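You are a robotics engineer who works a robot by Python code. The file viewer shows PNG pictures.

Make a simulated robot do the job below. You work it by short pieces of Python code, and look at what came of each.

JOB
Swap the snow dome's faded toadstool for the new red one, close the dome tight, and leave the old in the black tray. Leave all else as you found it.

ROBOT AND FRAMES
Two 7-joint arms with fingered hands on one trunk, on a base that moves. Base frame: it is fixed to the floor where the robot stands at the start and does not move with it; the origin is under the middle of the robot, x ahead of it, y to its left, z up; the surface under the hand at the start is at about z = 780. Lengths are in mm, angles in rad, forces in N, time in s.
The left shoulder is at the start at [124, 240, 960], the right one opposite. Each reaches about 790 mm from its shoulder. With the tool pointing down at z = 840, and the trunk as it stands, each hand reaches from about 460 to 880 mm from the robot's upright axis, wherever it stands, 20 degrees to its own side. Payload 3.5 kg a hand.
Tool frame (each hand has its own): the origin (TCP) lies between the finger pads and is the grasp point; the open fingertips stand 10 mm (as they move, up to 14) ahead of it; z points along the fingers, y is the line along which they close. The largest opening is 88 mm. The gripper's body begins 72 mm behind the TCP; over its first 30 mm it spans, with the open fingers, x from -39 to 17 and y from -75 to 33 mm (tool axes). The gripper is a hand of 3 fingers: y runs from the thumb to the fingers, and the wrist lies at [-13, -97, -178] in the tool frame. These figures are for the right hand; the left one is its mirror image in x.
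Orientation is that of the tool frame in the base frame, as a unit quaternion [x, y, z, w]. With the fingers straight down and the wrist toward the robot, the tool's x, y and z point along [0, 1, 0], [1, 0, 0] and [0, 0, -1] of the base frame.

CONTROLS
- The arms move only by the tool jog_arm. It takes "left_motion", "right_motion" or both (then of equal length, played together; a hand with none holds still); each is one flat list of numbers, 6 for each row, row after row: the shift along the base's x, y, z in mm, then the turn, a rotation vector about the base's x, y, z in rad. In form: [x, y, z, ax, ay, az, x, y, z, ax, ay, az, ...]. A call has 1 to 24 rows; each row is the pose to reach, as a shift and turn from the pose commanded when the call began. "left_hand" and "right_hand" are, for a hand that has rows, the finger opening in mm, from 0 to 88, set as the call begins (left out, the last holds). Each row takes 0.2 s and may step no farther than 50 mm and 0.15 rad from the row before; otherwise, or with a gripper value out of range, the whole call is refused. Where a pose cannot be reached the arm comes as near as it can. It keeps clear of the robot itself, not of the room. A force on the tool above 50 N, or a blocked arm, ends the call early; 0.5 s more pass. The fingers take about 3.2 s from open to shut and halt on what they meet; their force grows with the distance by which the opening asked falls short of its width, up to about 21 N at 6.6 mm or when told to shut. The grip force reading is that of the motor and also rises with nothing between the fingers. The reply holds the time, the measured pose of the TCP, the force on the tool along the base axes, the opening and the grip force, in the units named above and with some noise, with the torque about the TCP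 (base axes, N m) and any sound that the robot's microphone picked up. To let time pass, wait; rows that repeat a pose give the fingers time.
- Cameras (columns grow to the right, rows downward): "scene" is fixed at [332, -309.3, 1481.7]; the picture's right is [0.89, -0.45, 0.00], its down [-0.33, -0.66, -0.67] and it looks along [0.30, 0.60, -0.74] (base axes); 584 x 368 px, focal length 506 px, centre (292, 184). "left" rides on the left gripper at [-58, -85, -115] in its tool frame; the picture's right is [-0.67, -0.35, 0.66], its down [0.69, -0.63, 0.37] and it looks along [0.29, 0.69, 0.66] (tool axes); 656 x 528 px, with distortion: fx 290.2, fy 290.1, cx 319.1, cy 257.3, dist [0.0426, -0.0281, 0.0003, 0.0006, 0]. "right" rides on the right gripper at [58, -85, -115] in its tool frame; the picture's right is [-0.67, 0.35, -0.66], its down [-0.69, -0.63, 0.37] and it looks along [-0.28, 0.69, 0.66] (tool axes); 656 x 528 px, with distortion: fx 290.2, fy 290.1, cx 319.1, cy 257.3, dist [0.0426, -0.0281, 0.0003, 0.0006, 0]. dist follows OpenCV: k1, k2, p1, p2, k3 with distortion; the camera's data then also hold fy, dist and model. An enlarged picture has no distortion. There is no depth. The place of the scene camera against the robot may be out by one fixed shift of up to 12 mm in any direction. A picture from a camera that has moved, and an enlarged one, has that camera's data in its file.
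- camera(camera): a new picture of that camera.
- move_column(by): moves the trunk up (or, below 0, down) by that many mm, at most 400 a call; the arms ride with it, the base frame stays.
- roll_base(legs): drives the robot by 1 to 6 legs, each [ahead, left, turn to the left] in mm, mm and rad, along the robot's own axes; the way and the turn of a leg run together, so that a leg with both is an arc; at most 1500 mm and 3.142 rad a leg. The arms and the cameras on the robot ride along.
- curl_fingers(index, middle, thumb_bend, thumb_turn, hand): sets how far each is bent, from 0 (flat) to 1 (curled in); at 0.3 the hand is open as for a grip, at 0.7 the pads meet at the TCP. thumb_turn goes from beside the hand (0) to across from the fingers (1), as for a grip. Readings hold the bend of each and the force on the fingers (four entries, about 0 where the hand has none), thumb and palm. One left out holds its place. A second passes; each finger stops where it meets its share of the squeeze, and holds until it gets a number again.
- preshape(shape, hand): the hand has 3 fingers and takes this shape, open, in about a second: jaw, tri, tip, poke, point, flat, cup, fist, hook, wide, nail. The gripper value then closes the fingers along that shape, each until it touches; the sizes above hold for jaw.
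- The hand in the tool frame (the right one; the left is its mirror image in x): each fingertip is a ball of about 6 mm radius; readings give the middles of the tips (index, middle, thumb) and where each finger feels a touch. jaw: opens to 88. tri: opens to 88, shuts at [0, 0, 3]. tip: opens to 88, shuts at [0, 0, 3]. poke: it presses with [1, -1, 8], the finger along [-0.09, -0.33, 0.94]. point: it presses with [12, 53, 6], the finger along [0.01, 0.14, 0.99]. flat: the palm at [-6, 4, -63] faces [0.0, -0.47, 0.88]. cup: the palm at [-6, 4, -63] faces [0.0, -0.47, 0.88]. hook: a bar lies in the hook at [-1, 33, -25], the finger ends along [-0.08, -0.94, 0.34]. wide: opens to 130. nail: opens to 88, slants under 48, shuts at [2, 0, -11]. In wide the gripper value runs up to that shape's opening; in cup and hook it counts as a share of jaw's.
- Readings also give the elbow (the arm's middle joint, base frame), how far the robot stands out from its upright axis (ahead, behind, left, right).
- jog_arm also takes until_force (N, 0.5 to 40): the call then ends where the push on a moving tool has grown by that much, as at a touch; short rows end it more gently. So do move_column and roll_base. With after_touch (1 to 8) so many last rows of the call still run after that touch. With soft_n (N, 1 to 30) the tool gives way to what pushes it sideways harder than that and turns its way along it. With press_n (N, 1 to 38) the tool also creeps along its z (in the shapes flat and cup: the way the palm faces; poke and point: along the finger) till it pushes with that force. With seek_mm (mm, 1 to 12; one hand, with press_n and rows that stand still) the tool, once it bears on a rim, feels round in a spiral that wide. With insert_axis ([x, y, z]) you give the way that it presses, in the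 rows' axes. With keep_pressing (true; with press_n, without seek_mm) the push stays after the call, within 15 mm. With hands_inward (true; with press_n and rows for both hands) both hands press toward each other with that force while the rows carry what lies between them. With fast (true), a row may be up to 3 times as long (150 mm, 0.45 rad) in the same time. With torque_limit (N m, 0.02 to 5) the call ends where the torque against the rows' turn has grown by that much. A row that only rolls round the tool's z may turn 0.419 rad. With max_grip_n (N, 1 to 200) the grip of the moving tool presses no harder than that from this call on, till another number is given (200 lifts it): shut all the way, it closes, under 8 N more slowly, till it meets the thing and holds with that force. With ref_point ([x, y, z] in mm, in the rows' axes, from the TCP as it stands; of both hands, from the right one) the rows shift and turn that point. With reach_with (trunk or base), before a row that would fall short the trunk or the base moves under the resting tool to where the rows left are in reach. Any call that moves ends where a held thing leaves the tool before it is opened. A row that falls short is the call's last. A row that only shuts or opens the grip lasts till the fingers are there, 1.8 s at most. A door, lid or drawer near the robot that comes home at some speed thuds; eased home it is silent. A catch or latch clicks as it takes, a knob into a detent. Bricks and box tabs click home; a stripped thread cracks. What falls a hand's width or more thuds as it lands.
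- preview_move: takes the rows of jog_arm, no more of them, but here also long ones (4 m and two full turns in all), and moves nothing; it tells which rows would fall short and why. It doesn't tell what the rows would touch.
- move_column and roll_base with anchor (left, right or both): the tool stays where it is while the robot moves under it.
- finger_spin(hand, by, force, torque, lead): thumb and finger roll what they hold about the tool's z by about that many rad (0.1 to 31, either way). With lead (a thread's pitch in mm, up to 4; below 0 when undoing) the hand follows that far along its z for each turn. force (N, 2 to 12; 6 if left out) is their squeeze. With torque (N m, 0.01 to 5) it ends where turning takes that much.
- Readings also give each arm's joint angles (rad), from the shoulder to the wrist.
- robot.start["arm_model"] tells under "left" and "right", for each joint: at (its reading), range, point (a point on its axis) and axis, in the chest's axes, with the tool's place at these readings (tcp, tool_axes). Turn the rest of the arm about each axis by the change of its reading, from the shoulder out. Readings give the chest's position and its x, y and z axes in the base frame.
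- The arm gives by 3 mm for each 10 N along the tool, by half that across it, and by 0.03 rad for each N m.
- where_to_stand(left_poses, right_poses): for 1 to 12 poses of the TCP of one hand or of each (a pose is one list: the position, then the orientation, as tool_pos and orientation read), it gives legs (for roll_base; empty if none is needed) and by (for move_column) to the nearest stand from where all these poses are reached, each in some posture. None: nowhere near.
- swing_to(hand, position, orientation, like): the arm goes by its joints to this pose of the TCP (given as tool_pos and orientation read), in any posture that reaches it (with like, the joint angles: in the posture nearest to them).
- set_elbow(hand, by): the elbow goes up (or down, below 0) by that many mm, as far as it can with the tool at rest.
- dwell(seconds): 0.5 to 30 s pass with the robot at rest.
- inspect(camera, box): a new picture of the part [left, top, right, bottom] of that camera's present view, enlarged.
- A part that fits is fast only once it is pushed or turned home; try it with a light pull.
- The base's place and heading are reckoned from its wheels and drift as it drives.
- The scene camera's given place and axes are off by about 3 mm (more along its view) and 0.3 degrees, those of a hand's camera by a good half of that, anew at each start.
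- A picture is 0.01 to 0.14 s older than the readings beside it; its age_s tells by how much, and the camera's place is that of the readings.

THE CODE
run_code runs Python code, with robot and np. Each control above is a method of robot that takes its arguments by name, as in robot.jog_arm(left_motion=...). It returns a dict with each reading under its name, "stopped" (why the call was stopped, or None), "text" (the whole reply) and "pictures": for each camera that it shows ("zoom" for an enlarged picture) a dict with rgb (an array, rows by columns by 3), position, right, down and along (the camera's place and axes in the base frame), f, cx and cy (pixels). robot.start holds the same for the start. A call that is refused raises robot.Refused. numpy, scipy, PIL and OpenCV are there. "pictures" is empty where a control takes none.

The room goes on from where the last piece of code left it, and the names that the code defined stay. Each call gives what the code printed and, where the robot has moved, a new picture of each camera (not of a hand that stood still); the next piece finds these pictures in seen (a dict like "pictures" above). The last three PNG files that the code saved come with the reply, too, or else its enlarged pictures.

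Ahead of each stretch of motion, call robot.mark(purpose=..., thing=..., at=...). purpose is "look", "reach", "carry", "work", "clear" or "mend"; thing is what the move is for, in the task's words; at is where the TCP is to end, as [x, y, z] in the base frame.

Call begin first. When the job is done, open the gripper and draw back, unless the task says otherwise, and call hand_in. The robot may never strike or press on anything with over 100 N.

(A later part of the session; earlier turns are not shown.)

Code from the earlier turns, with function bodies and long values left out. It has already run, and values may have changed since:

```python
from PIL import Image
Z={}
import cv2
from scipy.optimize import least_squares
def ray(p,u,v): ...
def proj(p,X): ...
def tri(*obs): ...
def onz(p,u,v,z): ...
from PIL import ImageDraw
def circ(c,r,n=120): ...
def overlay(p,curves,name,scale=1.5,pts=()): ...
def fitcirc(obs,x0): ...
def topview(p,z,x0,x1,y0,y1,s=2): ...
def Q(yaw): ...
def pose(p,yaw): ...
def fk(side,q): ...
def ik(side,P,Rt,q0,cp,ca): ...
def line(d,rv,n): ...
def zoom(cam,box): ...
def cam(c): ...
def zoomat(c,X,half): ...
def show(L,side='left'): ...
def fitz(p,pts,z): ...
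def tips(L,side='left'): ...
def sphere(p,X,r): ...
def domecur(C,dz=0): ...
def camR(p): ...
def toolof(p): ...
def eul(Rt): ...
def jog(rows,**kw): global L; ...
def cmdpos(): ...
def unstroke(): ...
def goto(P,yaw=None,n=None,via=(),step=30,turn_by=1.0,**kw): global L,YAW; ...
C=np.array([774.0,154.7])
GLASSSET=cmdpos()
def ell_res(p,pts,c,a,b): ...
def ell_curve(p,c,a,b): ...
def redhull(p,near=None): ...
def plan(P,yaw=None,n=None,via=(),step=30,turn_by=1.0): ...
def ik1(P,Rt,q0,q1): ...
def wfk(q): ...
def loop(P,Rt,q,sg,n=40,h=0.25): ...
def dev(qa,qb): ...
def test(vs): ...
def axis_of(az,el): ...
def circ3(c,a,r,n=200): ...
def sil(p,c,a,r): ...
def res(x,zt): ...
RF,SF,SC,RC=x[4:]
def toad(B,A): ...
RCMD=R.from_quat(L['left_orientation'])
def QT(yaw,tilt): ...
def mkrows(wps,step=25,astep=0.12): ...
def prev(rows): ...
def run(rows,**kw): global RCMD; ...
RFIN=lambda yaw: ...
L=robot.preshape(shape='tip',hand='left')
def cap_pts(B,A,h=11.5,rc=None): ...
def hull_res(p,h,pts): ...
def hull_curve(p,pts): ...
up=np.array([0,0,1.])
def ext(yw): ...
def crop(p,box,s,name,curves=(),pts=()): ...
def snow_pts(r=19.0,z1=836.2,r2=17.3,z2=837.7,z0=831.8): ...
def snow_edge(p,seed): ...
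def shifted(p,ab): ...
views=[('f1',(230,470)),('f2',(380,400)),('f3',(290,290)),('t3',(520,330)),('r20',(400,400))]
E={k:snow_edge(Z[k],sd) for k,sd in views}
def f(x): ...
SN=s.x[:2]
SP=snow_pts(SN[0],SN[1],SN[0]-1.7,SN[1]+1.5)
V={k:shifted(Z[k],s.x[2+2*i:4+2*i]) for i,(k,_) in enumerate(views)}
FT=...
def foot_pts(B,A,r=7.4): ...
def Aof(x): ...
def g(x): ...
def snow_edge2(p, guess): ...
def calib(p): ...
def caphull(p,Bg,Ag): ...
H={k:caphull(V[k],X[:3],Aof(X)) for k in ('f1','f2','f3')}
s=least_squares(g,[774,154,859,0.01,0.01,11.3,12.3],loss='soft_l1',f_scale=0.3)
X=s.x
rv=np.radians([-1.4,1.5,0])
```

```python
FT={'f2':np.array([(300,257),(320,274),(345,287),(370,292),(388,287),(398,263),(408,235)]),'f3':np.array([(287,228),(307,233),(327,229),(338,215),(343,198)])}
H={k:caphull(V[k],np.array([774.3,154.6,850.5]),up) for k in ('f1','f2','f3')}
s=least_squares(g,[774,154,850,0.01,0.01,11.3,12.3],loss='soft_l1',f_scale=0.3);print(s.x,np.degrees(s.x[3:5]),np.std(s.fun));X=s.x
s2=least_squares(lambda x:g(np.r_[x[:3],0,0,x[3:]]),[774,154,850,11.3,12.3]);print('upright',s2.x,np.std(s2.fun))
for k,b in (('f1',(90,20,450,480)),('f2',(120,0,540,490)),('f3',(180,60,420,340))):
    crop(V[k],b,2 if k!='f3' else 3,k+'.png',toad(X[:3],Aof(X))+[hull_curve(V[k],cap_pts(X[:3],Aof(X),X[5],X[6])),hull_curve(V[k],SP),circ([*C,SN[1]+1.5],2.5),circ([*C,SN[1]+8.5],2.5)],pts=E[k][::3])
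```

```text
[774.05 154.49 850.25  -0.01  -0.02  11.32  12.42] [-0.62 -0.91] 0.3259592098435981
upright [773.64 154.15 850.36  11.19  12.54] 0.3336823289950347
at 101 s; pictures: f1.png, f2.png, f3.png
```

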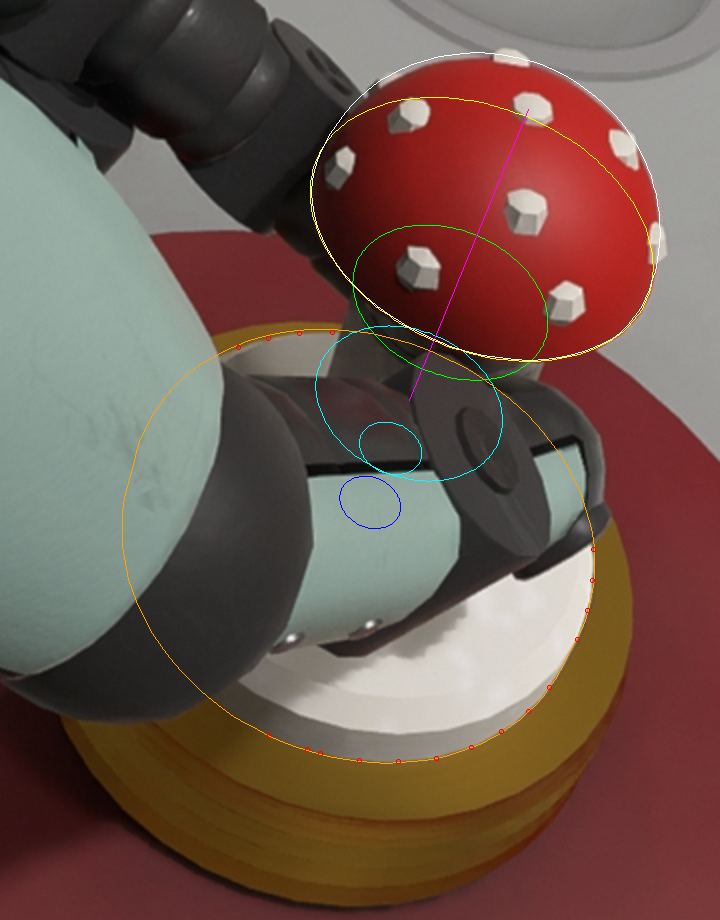

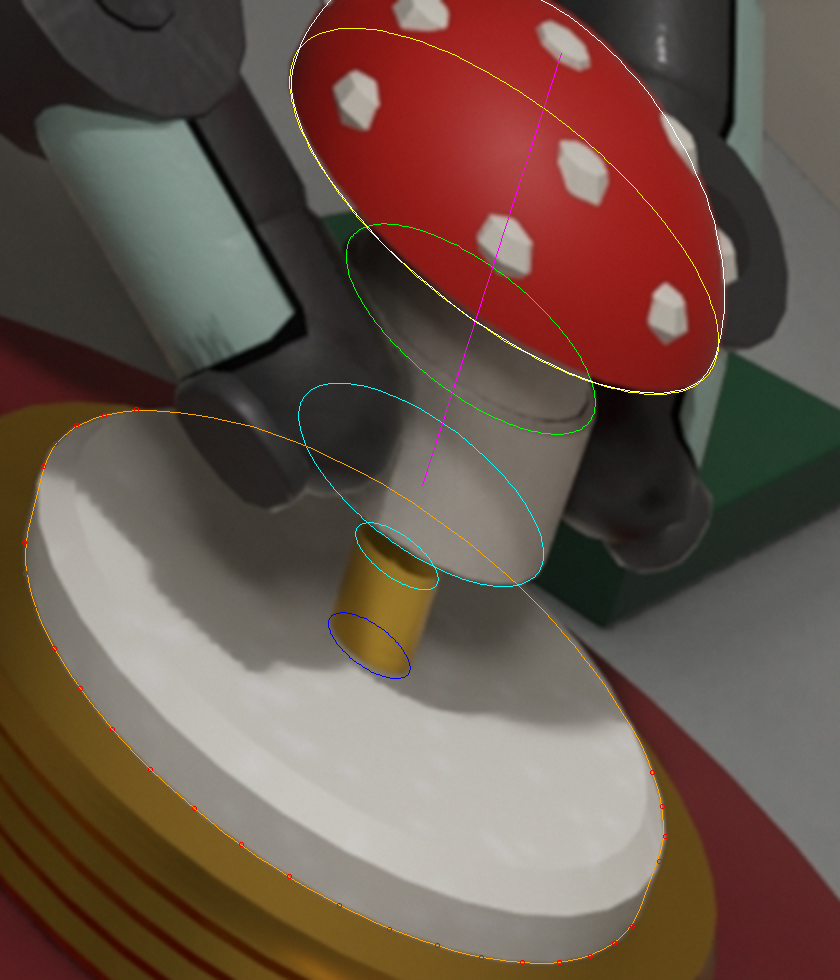

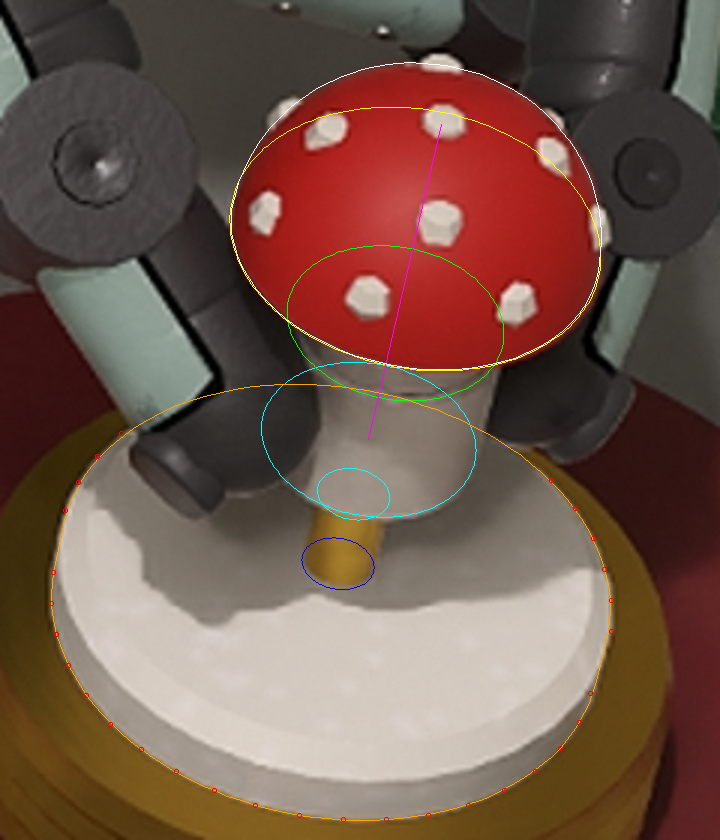

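```python
robot.mark(purpose='work',thing="new red toadstool (push onto the peg)",at=[773.2,156.7,842.5])
run([[0.2,0.3,-z,0,0,0] for z in (1.5,3,4.5,6,7.5,9,10.5,12)],until_force=3.5)
Z['f1']=zoom('left',[250,255,430,405]);Z['f2']=zoomat('right',[*C,852],35);Z['f3']=zoom('scene',[372,140,424,184])
```

```text
t 102.5 stop None pos [774.3, 156.1, 845.1] yaw,ty,tx [ -7.16  13.22 -56.25] F [0.9, 0.3, 1.2] T [-0.02, -0.03, 0.02] w 9.6 gf 7.5 [7.2, 0.1, 0.0, 0.1, 7.5, 0.1] tips [[-1.4, 12.4, 3.5], [6.2, -1.6, -48.9], [-1.6, -9.4, 3.2]]
    {'left_touch': [[-1.2, 8.1, 2.6], None, [-0.9, -7.5, 3.6]], "left joints allow a turn about the tool's z of": [1.047, -1.745]}
    q [1.34, 1.049, -0.714, 1.285, 2.367, -1.026, 0.569] cmd [773.2  156.73 842.97]
at 102 s; pictures: scene, left, 650_zoom.png, 652_zoom.png, 653_zoom.png
```

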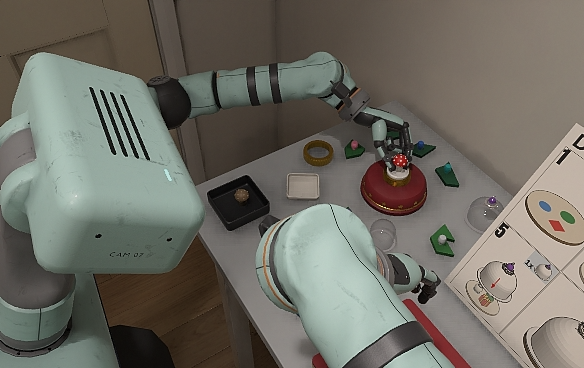

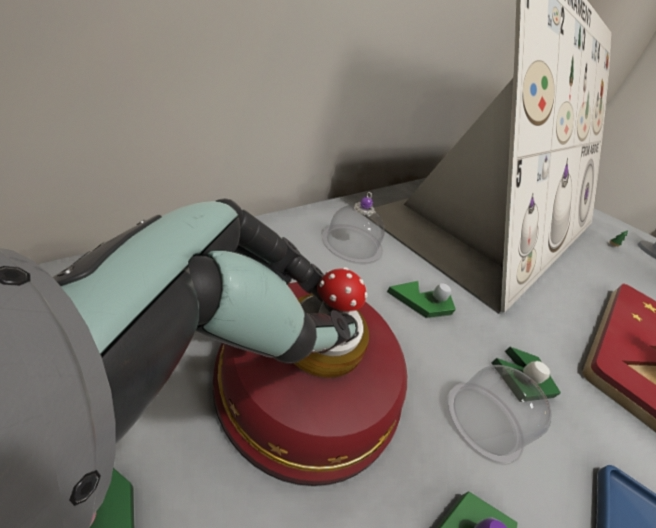

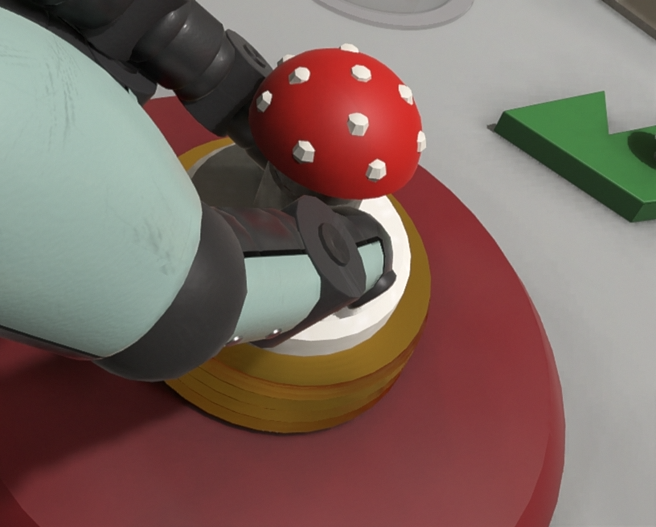

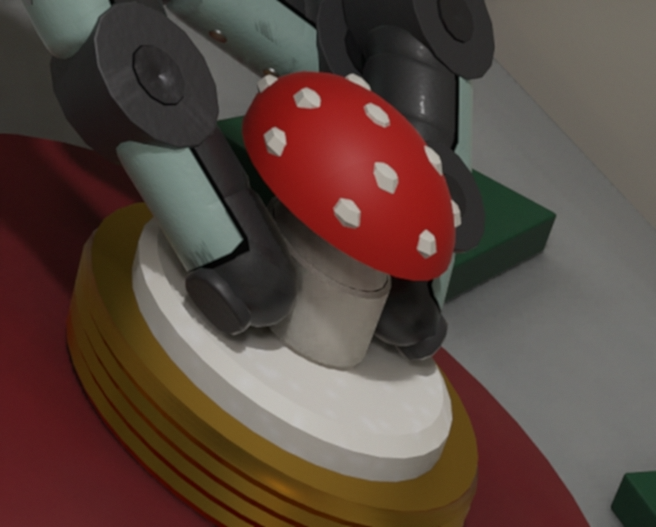

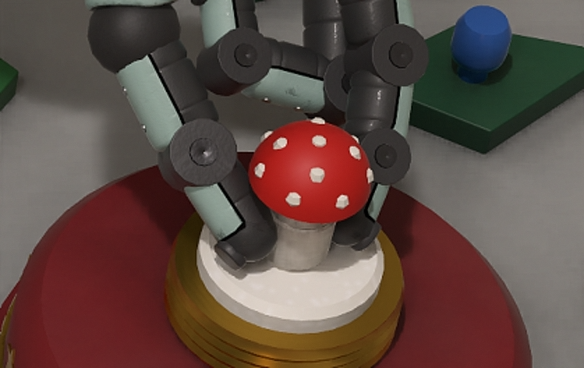

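```python
run([[0,0,-z,0,0,0] for z in (0.8,1.6,2.4,3.2,4.0)],until_force=6,left_hand=2,max_grip_n=11)
Z['f1']=zoom('left',[250,255,430,405]);Z['f2']=zoomat('right',[*C,848],35);Z['f3']=zoom('scene',[372,140,424,184])
vn,_=calib(Z['f2']);vo,_=calib(Z['r17'])
cv=toad(np.array([*C,837.9]),up)+[hull_curve(vn,SP)]
a=crop(vo,(200,30,500,400),2,None,cv);b=crop(vn,(200,30,500,400),2,None,cv)
Image.fromarray(np.hstack([np.array(a),np.array(b)])).save('o1.png');Image.fromarray(Z['f2']['rgb']).save('o2.png');Image.fromarray(Z['f3']['rgb']).save('o3.png')
```

```text
t 104.1 stop stopped in row 5 (left hand): the force on the tool changed by as much as was asked; the commanded pose now lies on the row's line, as far along as the tool got pos [774.5, 155.9, 845.1] yaw,ty,tx [ -7.49  12.89 -56.59] F [1.6, -0.5, 3.4] T [0.0, -0.04, 0.01] w 10.4 gf 11.0 [12.3, 0.0, 0.0, 0.1, 9.8, 0.0] tips [[-1.1, 10.9, 2.5], [6.2, -1.6, -48.9], [-0.8, -10.1, 2.6]]
    {'left_touch': [[0.4, 8.8, 3.8], None, [-0.9, -5.5, 2.8]], "left joints allow a turn about the tool's z of": [1.047, -1.745], 'stopped in row 5 (left hand)': "the force on the tool changed by as much as was asked; the commanded pose now lies on the row's line, as far along as the tool got"}
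    q [1.333, 1.045, -0.705, 1.283, 2.37, -1.023, 0.557] cmd [773.6  156.19 842.93]
calib [ 0.51 -0.25] 77 0.038415237285734406
calib [0.64 0.14] 84 0.039974045514383896
at 104 s; pictures: scene, o1.png, o2.png, o3.png
```

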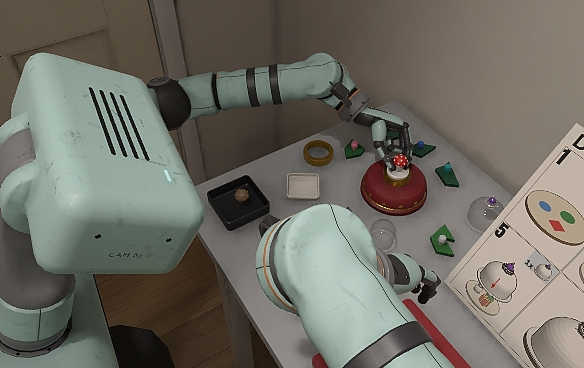

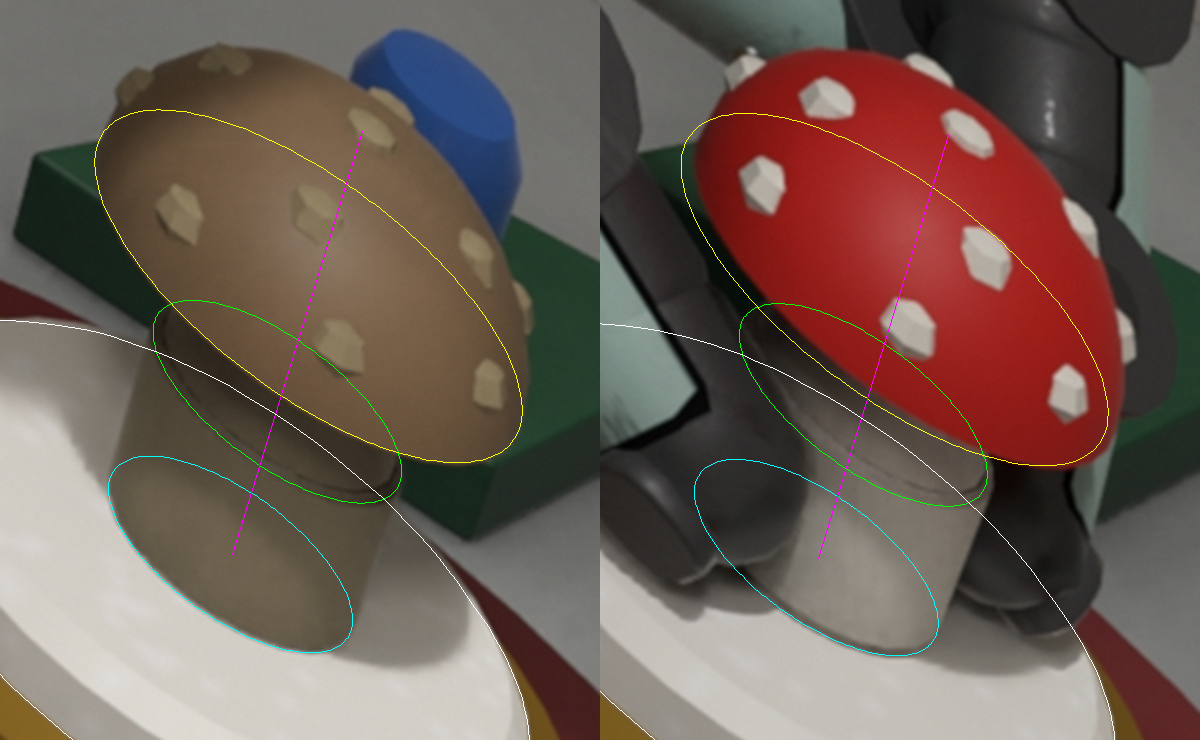

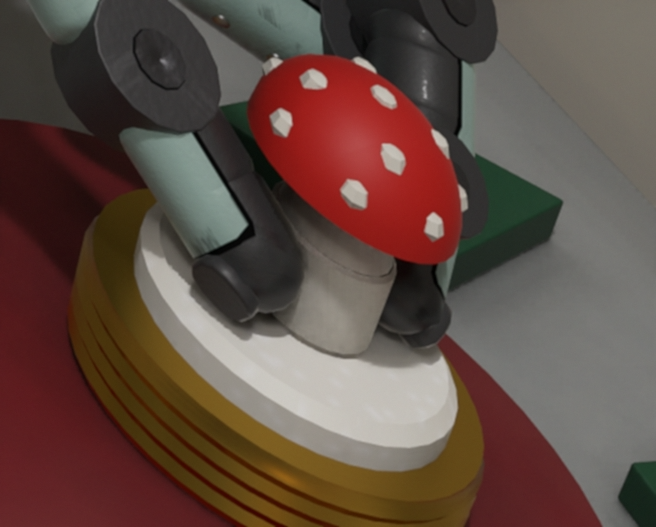

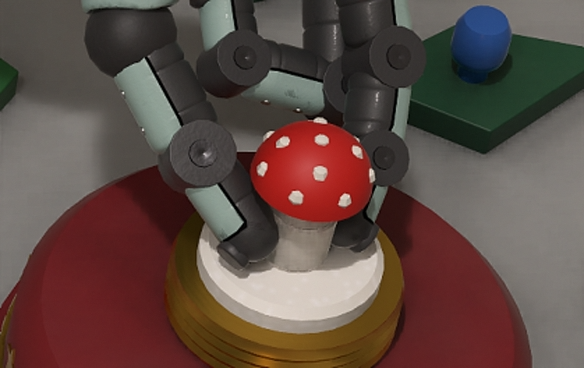

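```python
robot.mark(purpose='work',thing="new red toadstool (light pull)",at=[773.9,156.2,846])
run([[0.2,0,1.6,0,0,0]]+[[0.3,0,3.2,0,0,0]]*3)
Z['f4']=zoom('left',[250,255,430,405]);Z['f5']=zoomat('right',[*C,848],35);Z['f6']=zoom('scene',[372,140,424,184])
v2,_=calib(Z['f5'])
a=crop(vn,(200,30,500,400),2,None,cv);b=crop(v2,(200,30,500,400),2,None,cv)
Image.fromarray(np.hstack([np.array(a),np.array(b)])).save('o1.png');Image.fromarray(np.hstack([Z['f1']['rgb'],Z['f4']['rgb']])).save('o2.png');Image.fromarray(Z['f6']['rgb']).save('o3.png')
```

```text
t 105.0 stop None pos [773.9, 156.0, 846.2] yaw,ty,tx [ -7.29  13.13 -56.42] F [0.4, -0.1, 0.5] T [0.03, 0.01, 0.01] w 10.4 gf 10.7 [9.8, 0.0, 0.1, 0.0, 9.9, 0.0] tips [[-1.1, 10.9, 2.5], [6.2, -1.6, -48.9], [-0.8, -10.1, 2.6]]
    {'left_mean force': [0.04, -0.03, 0.2], 'left_touch': [[-1.0, 7.9, 3.0], None, [-0.7, -6.4, 4.0]], 'right_mean force': [-0.17, 0.11, -0.15], "left joints allow a turn about the tool's z of": [1.047, -1.745]}
    q [1.339, 1.049, -0.707, 1.285, 2.368, -1.025, 0.565] cmd [773.88 156.22 846.23]
calib [ 0.47 -0.25] 79 0.03885874194363503
at 105 s; pictures: scene, o1.png, o2.png, o3.png
```

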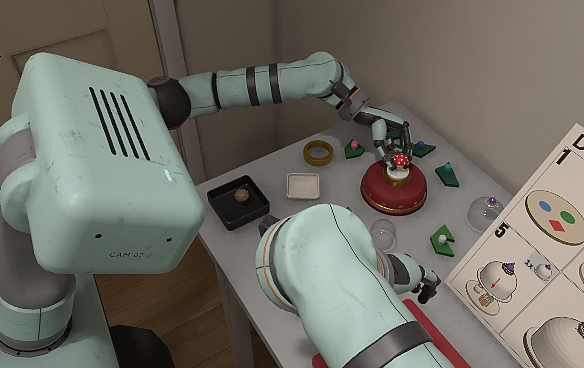

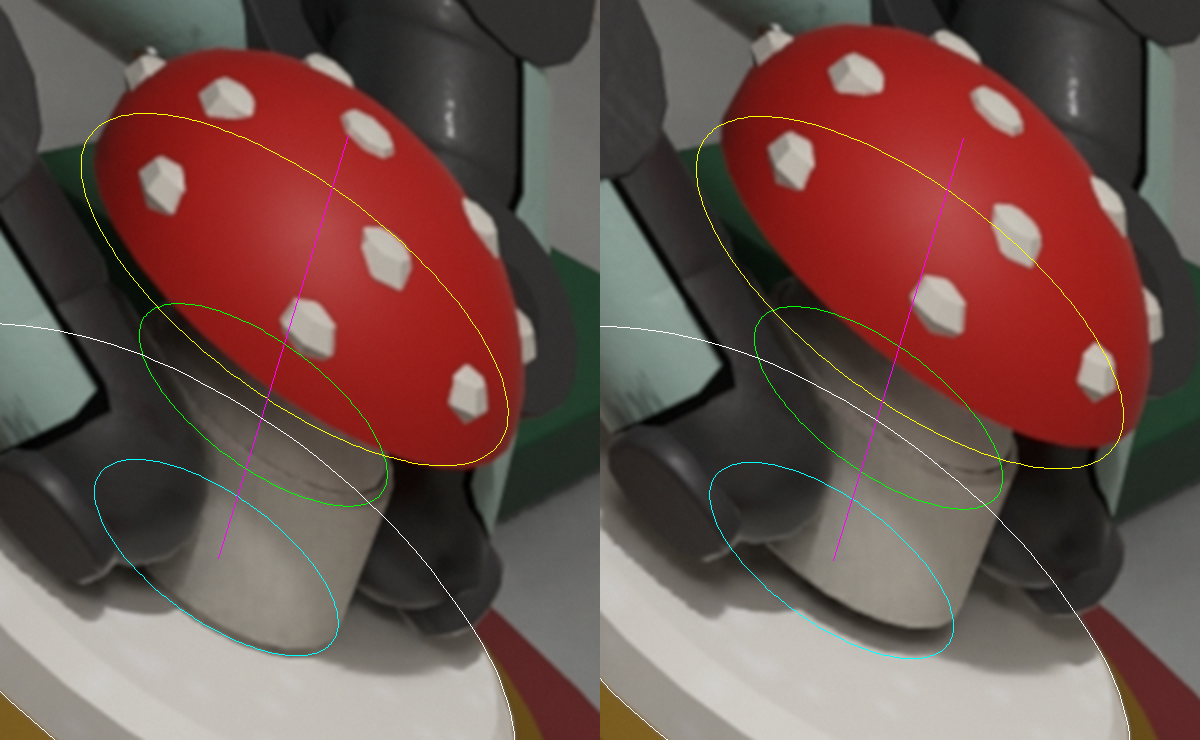

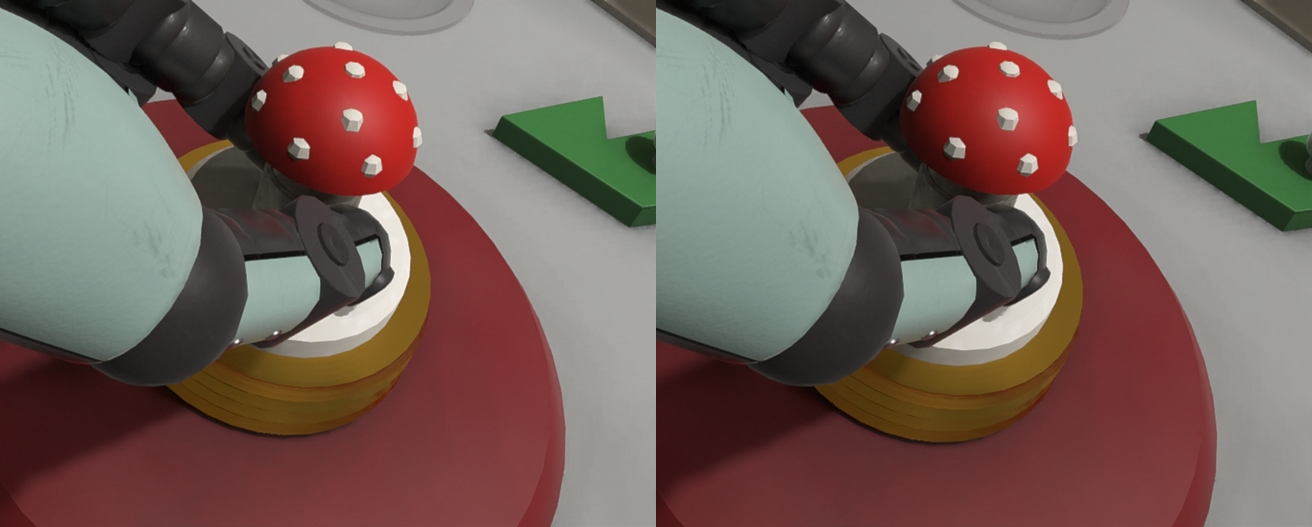

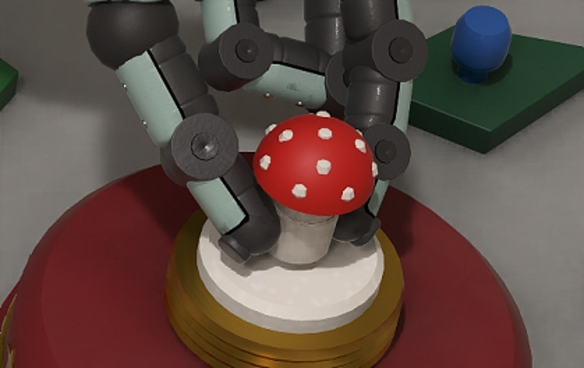

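```python
v18,_=calib(Z['r18'])
a=crop(vo,(200,30,500,400),2,None,cv);b=crop(v18,(200,30,500,400),2,None,cv)
Image.fromarray(np.hstack([np.array(a),np.array(b)])).save('o1.png')
w1,_=calib(Z['t1']);w2,_=calib(Z['t2']);cv2_=toad(np.array([*C,837.9]),up)
a=crop(w1,(220,170,540,460),2,None,cv2_);b=crop(w2,(220,170,540,460),2,None,cv2_)
Image.fromarray(np.hstack([np.array(a),np.array(b)])).save('o2.png')
V['f1'],_=calib(shifted(Z['f4'],[1,0]));V['f2']=v2;V['f3'],_=calib(shifted(Z['f6'],[-0.1,2.4]))
FT={'f2':np.array([(765,548),(800,582),(850,612),(910,630),(945,622),(975,550),(1000,485)])/2+[200-300,30]}
H={k:caphull(V[k],np.array([774.5,154.3,839.5]),up) for k in ('f1','f2','f3')}
s=least_squares(g,[774,154,840,0.01,0.01,11.3,12.3],loss='cauchy',f_scale=0.3);print(s.x,np.degrees(s.x[3:5]),np.std(s.fun));X=s.x
crop(V['f1'],(150,20,470,400),2,'o3.png',toad(X[:3],Aof(X))+[hull_curve(V['f1'],cap_pts(X[:3],Aof(X),X[5],X[6])),hull_curve(V['f1'],SP)])
```

```text
calib [0.72 0.09] 84 0.04243089294761899
calib [ 0.37 -0.02] 73 0.0924863940718289
calib [0.13 0.01] 78 0.08051451457264357
calib [ 0.73 -0.58] 60 0.10814118902599529
calib [-0.03 -0.05] 78 0.05364935094231534
[773.54 155.06 840.05   0.05  -0.04  11.68  12.41] [ 2.88 -2.12] 0.5118820115080177
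at 105 s; pictures: o1.png, o2.png, o3.png
```

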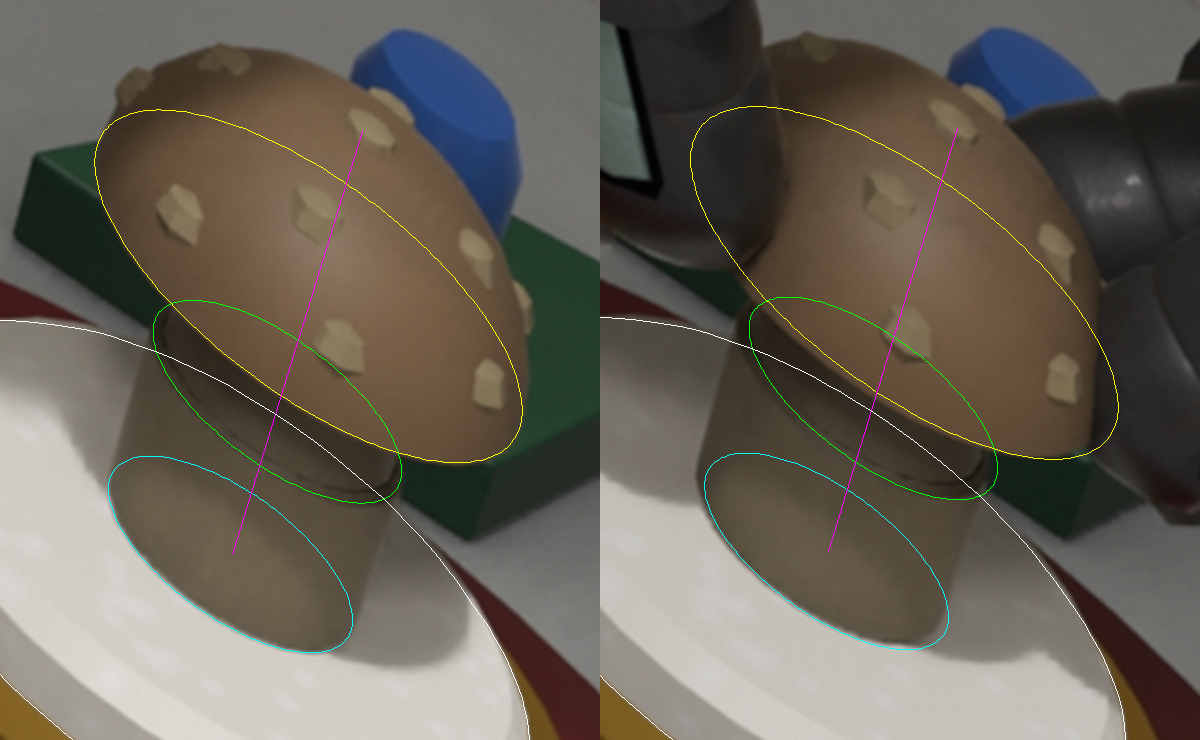

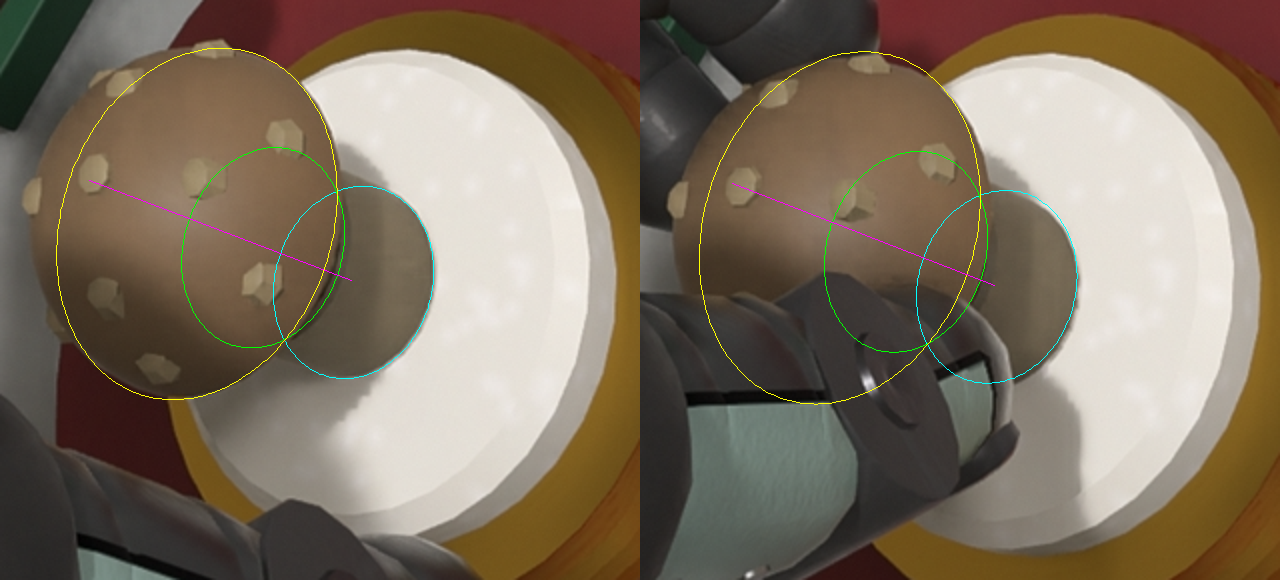

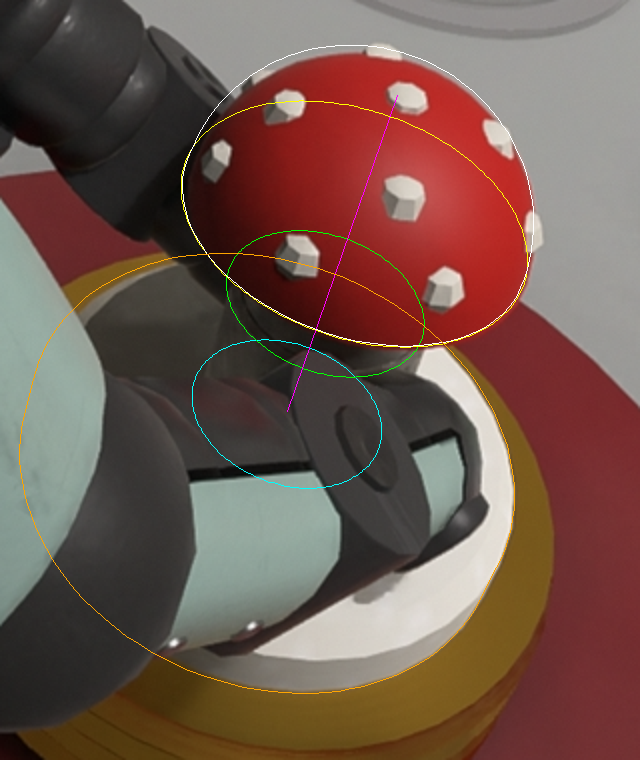

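```python
robot.mark(purpose='work',thing="new red toadstool (press home)",at=[773.6,156.5,846])
run([[0]*6,[-0.3,0.3,0.8,0,0,0]],left_hand=21)
Z['f7']=zoomat('right',[*C,848],35);v3,_=calib(Z['f7'])
run([[0]*6]*3,left_hand=2,max_grip_n=13)
Z['f8']=zoomat('right',[*C,848],35);v4,_=calib(Z['f8'])
if L['left_finger forces'][4]>3:
    run([[0,0,-z,0,0,0] for z in (1,2,3,4,5,6,7,8)],until_force=12)
Z['f9']=zoomat('right',[*C,848],35);v5,_=calib(Z['f9']);Z['f10']=zoom('scene',[372,140,424,184])
Image.fromarray(np.hstack([np.array(crop(v,(200,30,500,400),2,None,cv)) for v in (v3,v4,v5)])).save('o1.png');Image.fromarray(Z['f10']['rgb']).save('o2.png')
```

```text
t 106.7 stop None pos [774.1, 156.1, 847.3] yaw,ty,tx [ -7.24  13.03 -56.54] F [0.2, 0.8, 0.6] T [0.05, 0.0, -0.01] w 20.0 gf 0.1 [0.1, 0.0, 0.0, 0.0, 0.0, 0.2] tips [[-1.2, 16.5, 4.1], [6.1, -3.1, -40.4], [-0.1, -17.0, 2.9]]
    {"left joints allow a turn about the tool's z of": [1.047, -1.745]}
    q [1.34, 1.049, -0.707, 1.286, 2.368, -1.026, 0.567] cmd [773.45 156.7  846.9 ]
calib [ 0.5  -0.27] 71 0.03981538722128871
t 108.2 stop None pos [774.2, 155.9, 847.1] yaw,ty,tx [ -7.24  13.03 -56.54] F [0.2, -1.0, 0.6] T [-0.02, -0.03, 0.0] w 10.3 gf 12.8 [12.3, 0.0, 0.0, 0.0, 11.7, 0.1] tips [[-0.5, 11.7, 3.1], [6.9, -2.1, -46.0], [0.1, -9.9, 2.6]]
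    {'left_mean force': [0.44, -0.33, 0.12], 'left_touch': [[-0.1, 8.7, 2.7], None, [-0.5, -6.8, 1.4]], 'right_mean force': [-0.01, 0.05, -0.2], "left joints allow a turn about the tool's z of": [1.047, -1.745]}
    q [1.34, 1.049, -0.707, 1.286, 2.368, -1.026, 0.567] cmd [773.36 156.59 847.17]
calib [ 0.48 -0.25] 79 0.040838947308824744
t 109.9 stop None pos [773.7, 156.5, 844.3] yaw,ty,tx [ -7.7   12.85 -56.8 ] F [0.6, -0.6, 10.0] T [-0.06, -0.05, -0.03] w 10.7 gf 12.9 [17.4, 0.0, 0.1, 0.0, 12.3, 0.0] tips [[-0.5, 11.7, 3.1], [6.7, -2.0, -48.1], [-0.9, -11.5, 2.1]]
    {'left_touch': [[1.5, 7.8, 3.7], None, [-1.0, -7.5, 2.1]], "left joints allow a turn about the tool's z of": [1.047, -1.745]}
    q [1.332, 1.04, -0.7, 1.276, 2.37, -1.023, 0.552] cmd [773.5  156.38 839.08]
calib [-0.12 -2.22] 77 0.05275251766591594
at 110 s; pictures: scene, o1.png, o2.png
```

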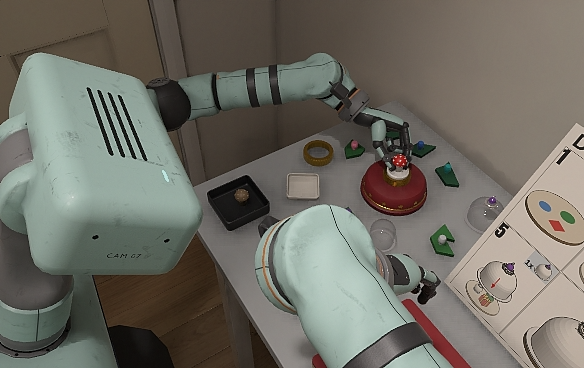

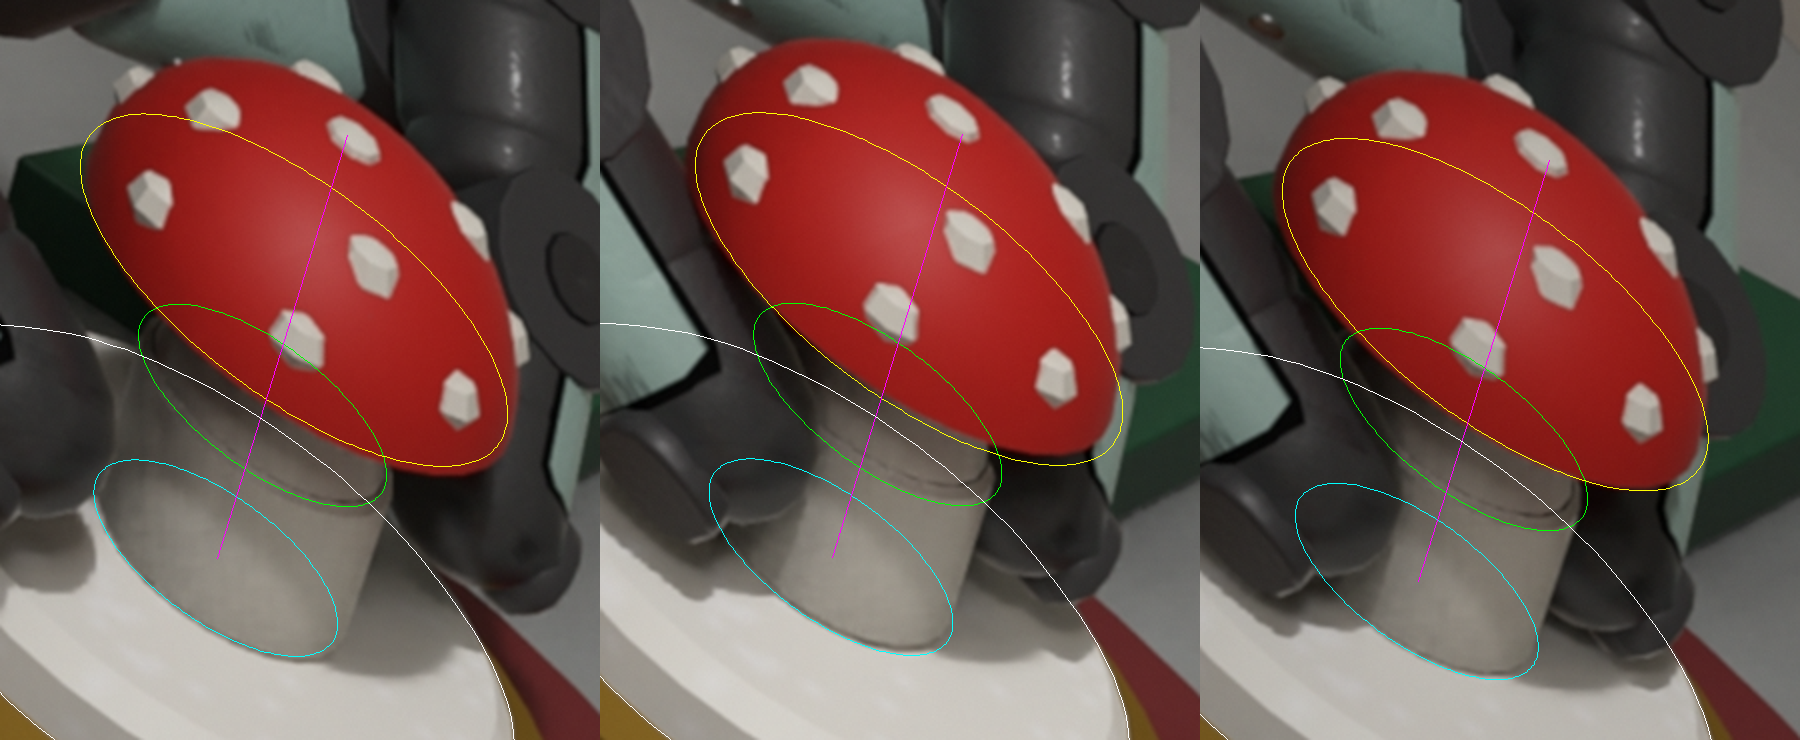

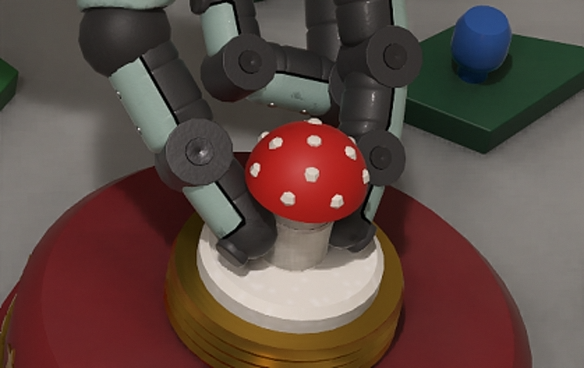

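```python
robot.mark(purpose='work',thing="new red toadstool (light pull)",at=[773.8,156.2,846])
run([[0.2,-0.1,3,0,0,0],[0.3,-0.2,5.5,0,0,0]]+[[0.3,-0.2,7,0,0,0]]*3)
Z['f11']=zoomat('right',[*C,848],35);v6,_=calib(Z['f11']);Z['f12']=zoom('scene',[372,140,424,184])
crop(v6,(200,30,500,400),2,'o1.png',cv);Image.fromarray(Z['f12']['rgb']).save('o2.png')
```

```text
t 111.0 stop None pos [775.0, 156.2, 846.2] yaw,ty,tx [ -7.37  12.99 -56.42] F [0.3, 0.2, -0.3] T [-0.04, -0.02, 0.01] w 10.6 gf 12.8 [12.2, 0.0, 0.1, 0.0, 12.0, 0.1] tips [[-0.5, 11.7, 3.1], [6.7, -2.0, -48.1], [0.0, -11.9, 2.3]]
    {'left_mean force': [0.28, -0.18, 0.31], 'left_touch': [[0.0, 8.3, 3.5], None, [-0.6, -6.9, 2.3]], 'right_mean force': [-0.23, -0.1, -0.02], "left joints allow a turn about the tool's z of": [1.047, -1.745]}
    q [1.339, 1.047, -0.703, 1.285, 2.367, -1.028, 0.567] cmd [773.92 156.28 846.06]
calib [-0.6  -1.13] 79 0.03988545551843517
at 111 s; pictures: scene, o1.png, o2.png
```

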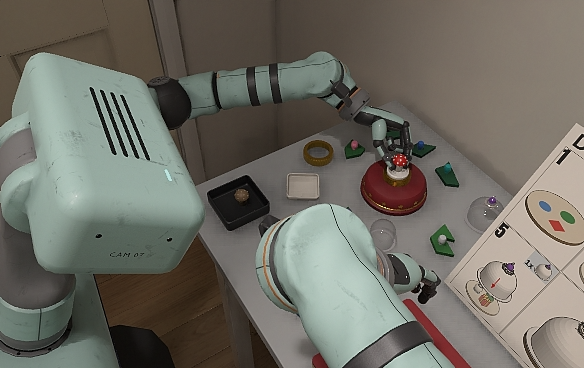

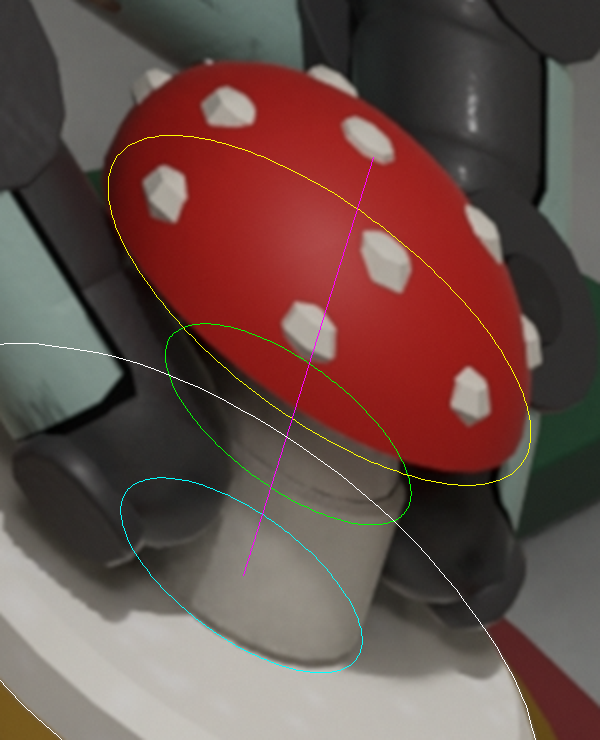

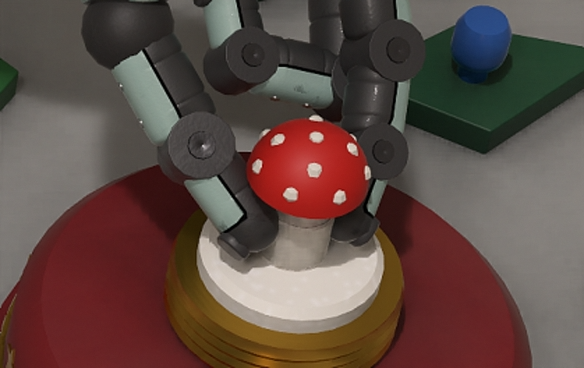

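```python
robot.mark(purpose='clear',thing="new red toadstool",at=[775,168,888])
run([[0]*6],left_hand=42)
Z['f13']=zoomat('right',[*C,848],35);v7,_=calib(Z['f13'])
robot.mark(purpose='reach',thing="glass dome",at=[float(a) for a in GLASSSET])
rows=mkrows([([778,172,864],RFIN(-15),13),([775,170,892],QT(-18,-45),15),([735,115,892],QT(-25,-20),20),([*GLASSSET[:2],855],Q(-30),20)]);t=prev(rows);print(t,len(rows))
if t.startswith('every'):
    run(rows)
    L=robot.preshape(shape='jaw',hand='left');show(L)
Z['h1']=zoom('left',[250,220,480,420]);Z['h2']=zoom('scene',[372,140,424,184])
crop(v7,(200,30,500,400),2,'o1.png',cv);Image.fromarray(Z['h2']['rgb']).save('o2.png')
overlay(Z['h1'],[circ([GLASSSET[0]+0.3,GLASSSET[1]+1,782.5],24.5)],'o3.png')
```

```text
t 112.6 stop None pos [775.0, 156.2, 846.2] yaw,ty,tx [ -7.39  13.11 -56.52] F [-0.1, -0.8, 0.6] T [0.03, -0.02, 0.0] w 41.0 gf 0.1 [0.0, 0.0, 0.0, 0.0, 0.0, 0.1] tips [[0.2, 27.2, 3.5], [6.9, -3.4, -39.9], [-0.3, -25.9, 1.4]]
    {'left_mean force': [0.22, -0.14, 0.04], 'right_mean force': [0.09, -0.01, 0.14], "left joints allow a turn about the tool's z of": [1.047, -1.745]}
    q [1.339, 1.045, -0.703, 1.285, 2.367, -1.028, 0.567] cmd [773.52 155.93 845.96]
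calib [-0.62 -1.13] 64 0.042112624416760384
every row is in reach 12
t 115.6 stop None pos [693.3, 69.3, 855.0] yaw,ty,tx [-30.    -0.06  -0.1 ] F [1.0, 0.2, -0.3] T [0.0, 0.02, 0.01] w 41.1 gf 0.1 [0.0, 0.0, 0.0, 0.1, 0.0, 0.1] tips [[0.2, 27.2, 3.5], [6.9, -3.4, -39.9], [-0.3, -25.9, 1.4]]
    {"left joints allow a turn about the tool's z of": [1.745, -1.92]}
    q [1.796, 1.026, -1.103, 1.836, 1.642, -1.424, 1.159] cmd [691.82  70.67 854.67]
t 116.5 stop None pos [693.4, 69.3, 855.0] yaw,ty,tx [-30.     0.04  -0.16] F [0.6, -0.5, 0.6] T [0.05, 0.0, -0.02] w 80.7 gf 0.1 [0.1, 0.0, 0.1, 0.1, 0.0, 0.1] tips [[-5.2, 46.6, 2.5], [8.8, 46.3, 3.0], [0.2, -50.3, 1.2]]
at 117 s; pictures: scene, left, o1.png, o2.png, o3.png
```

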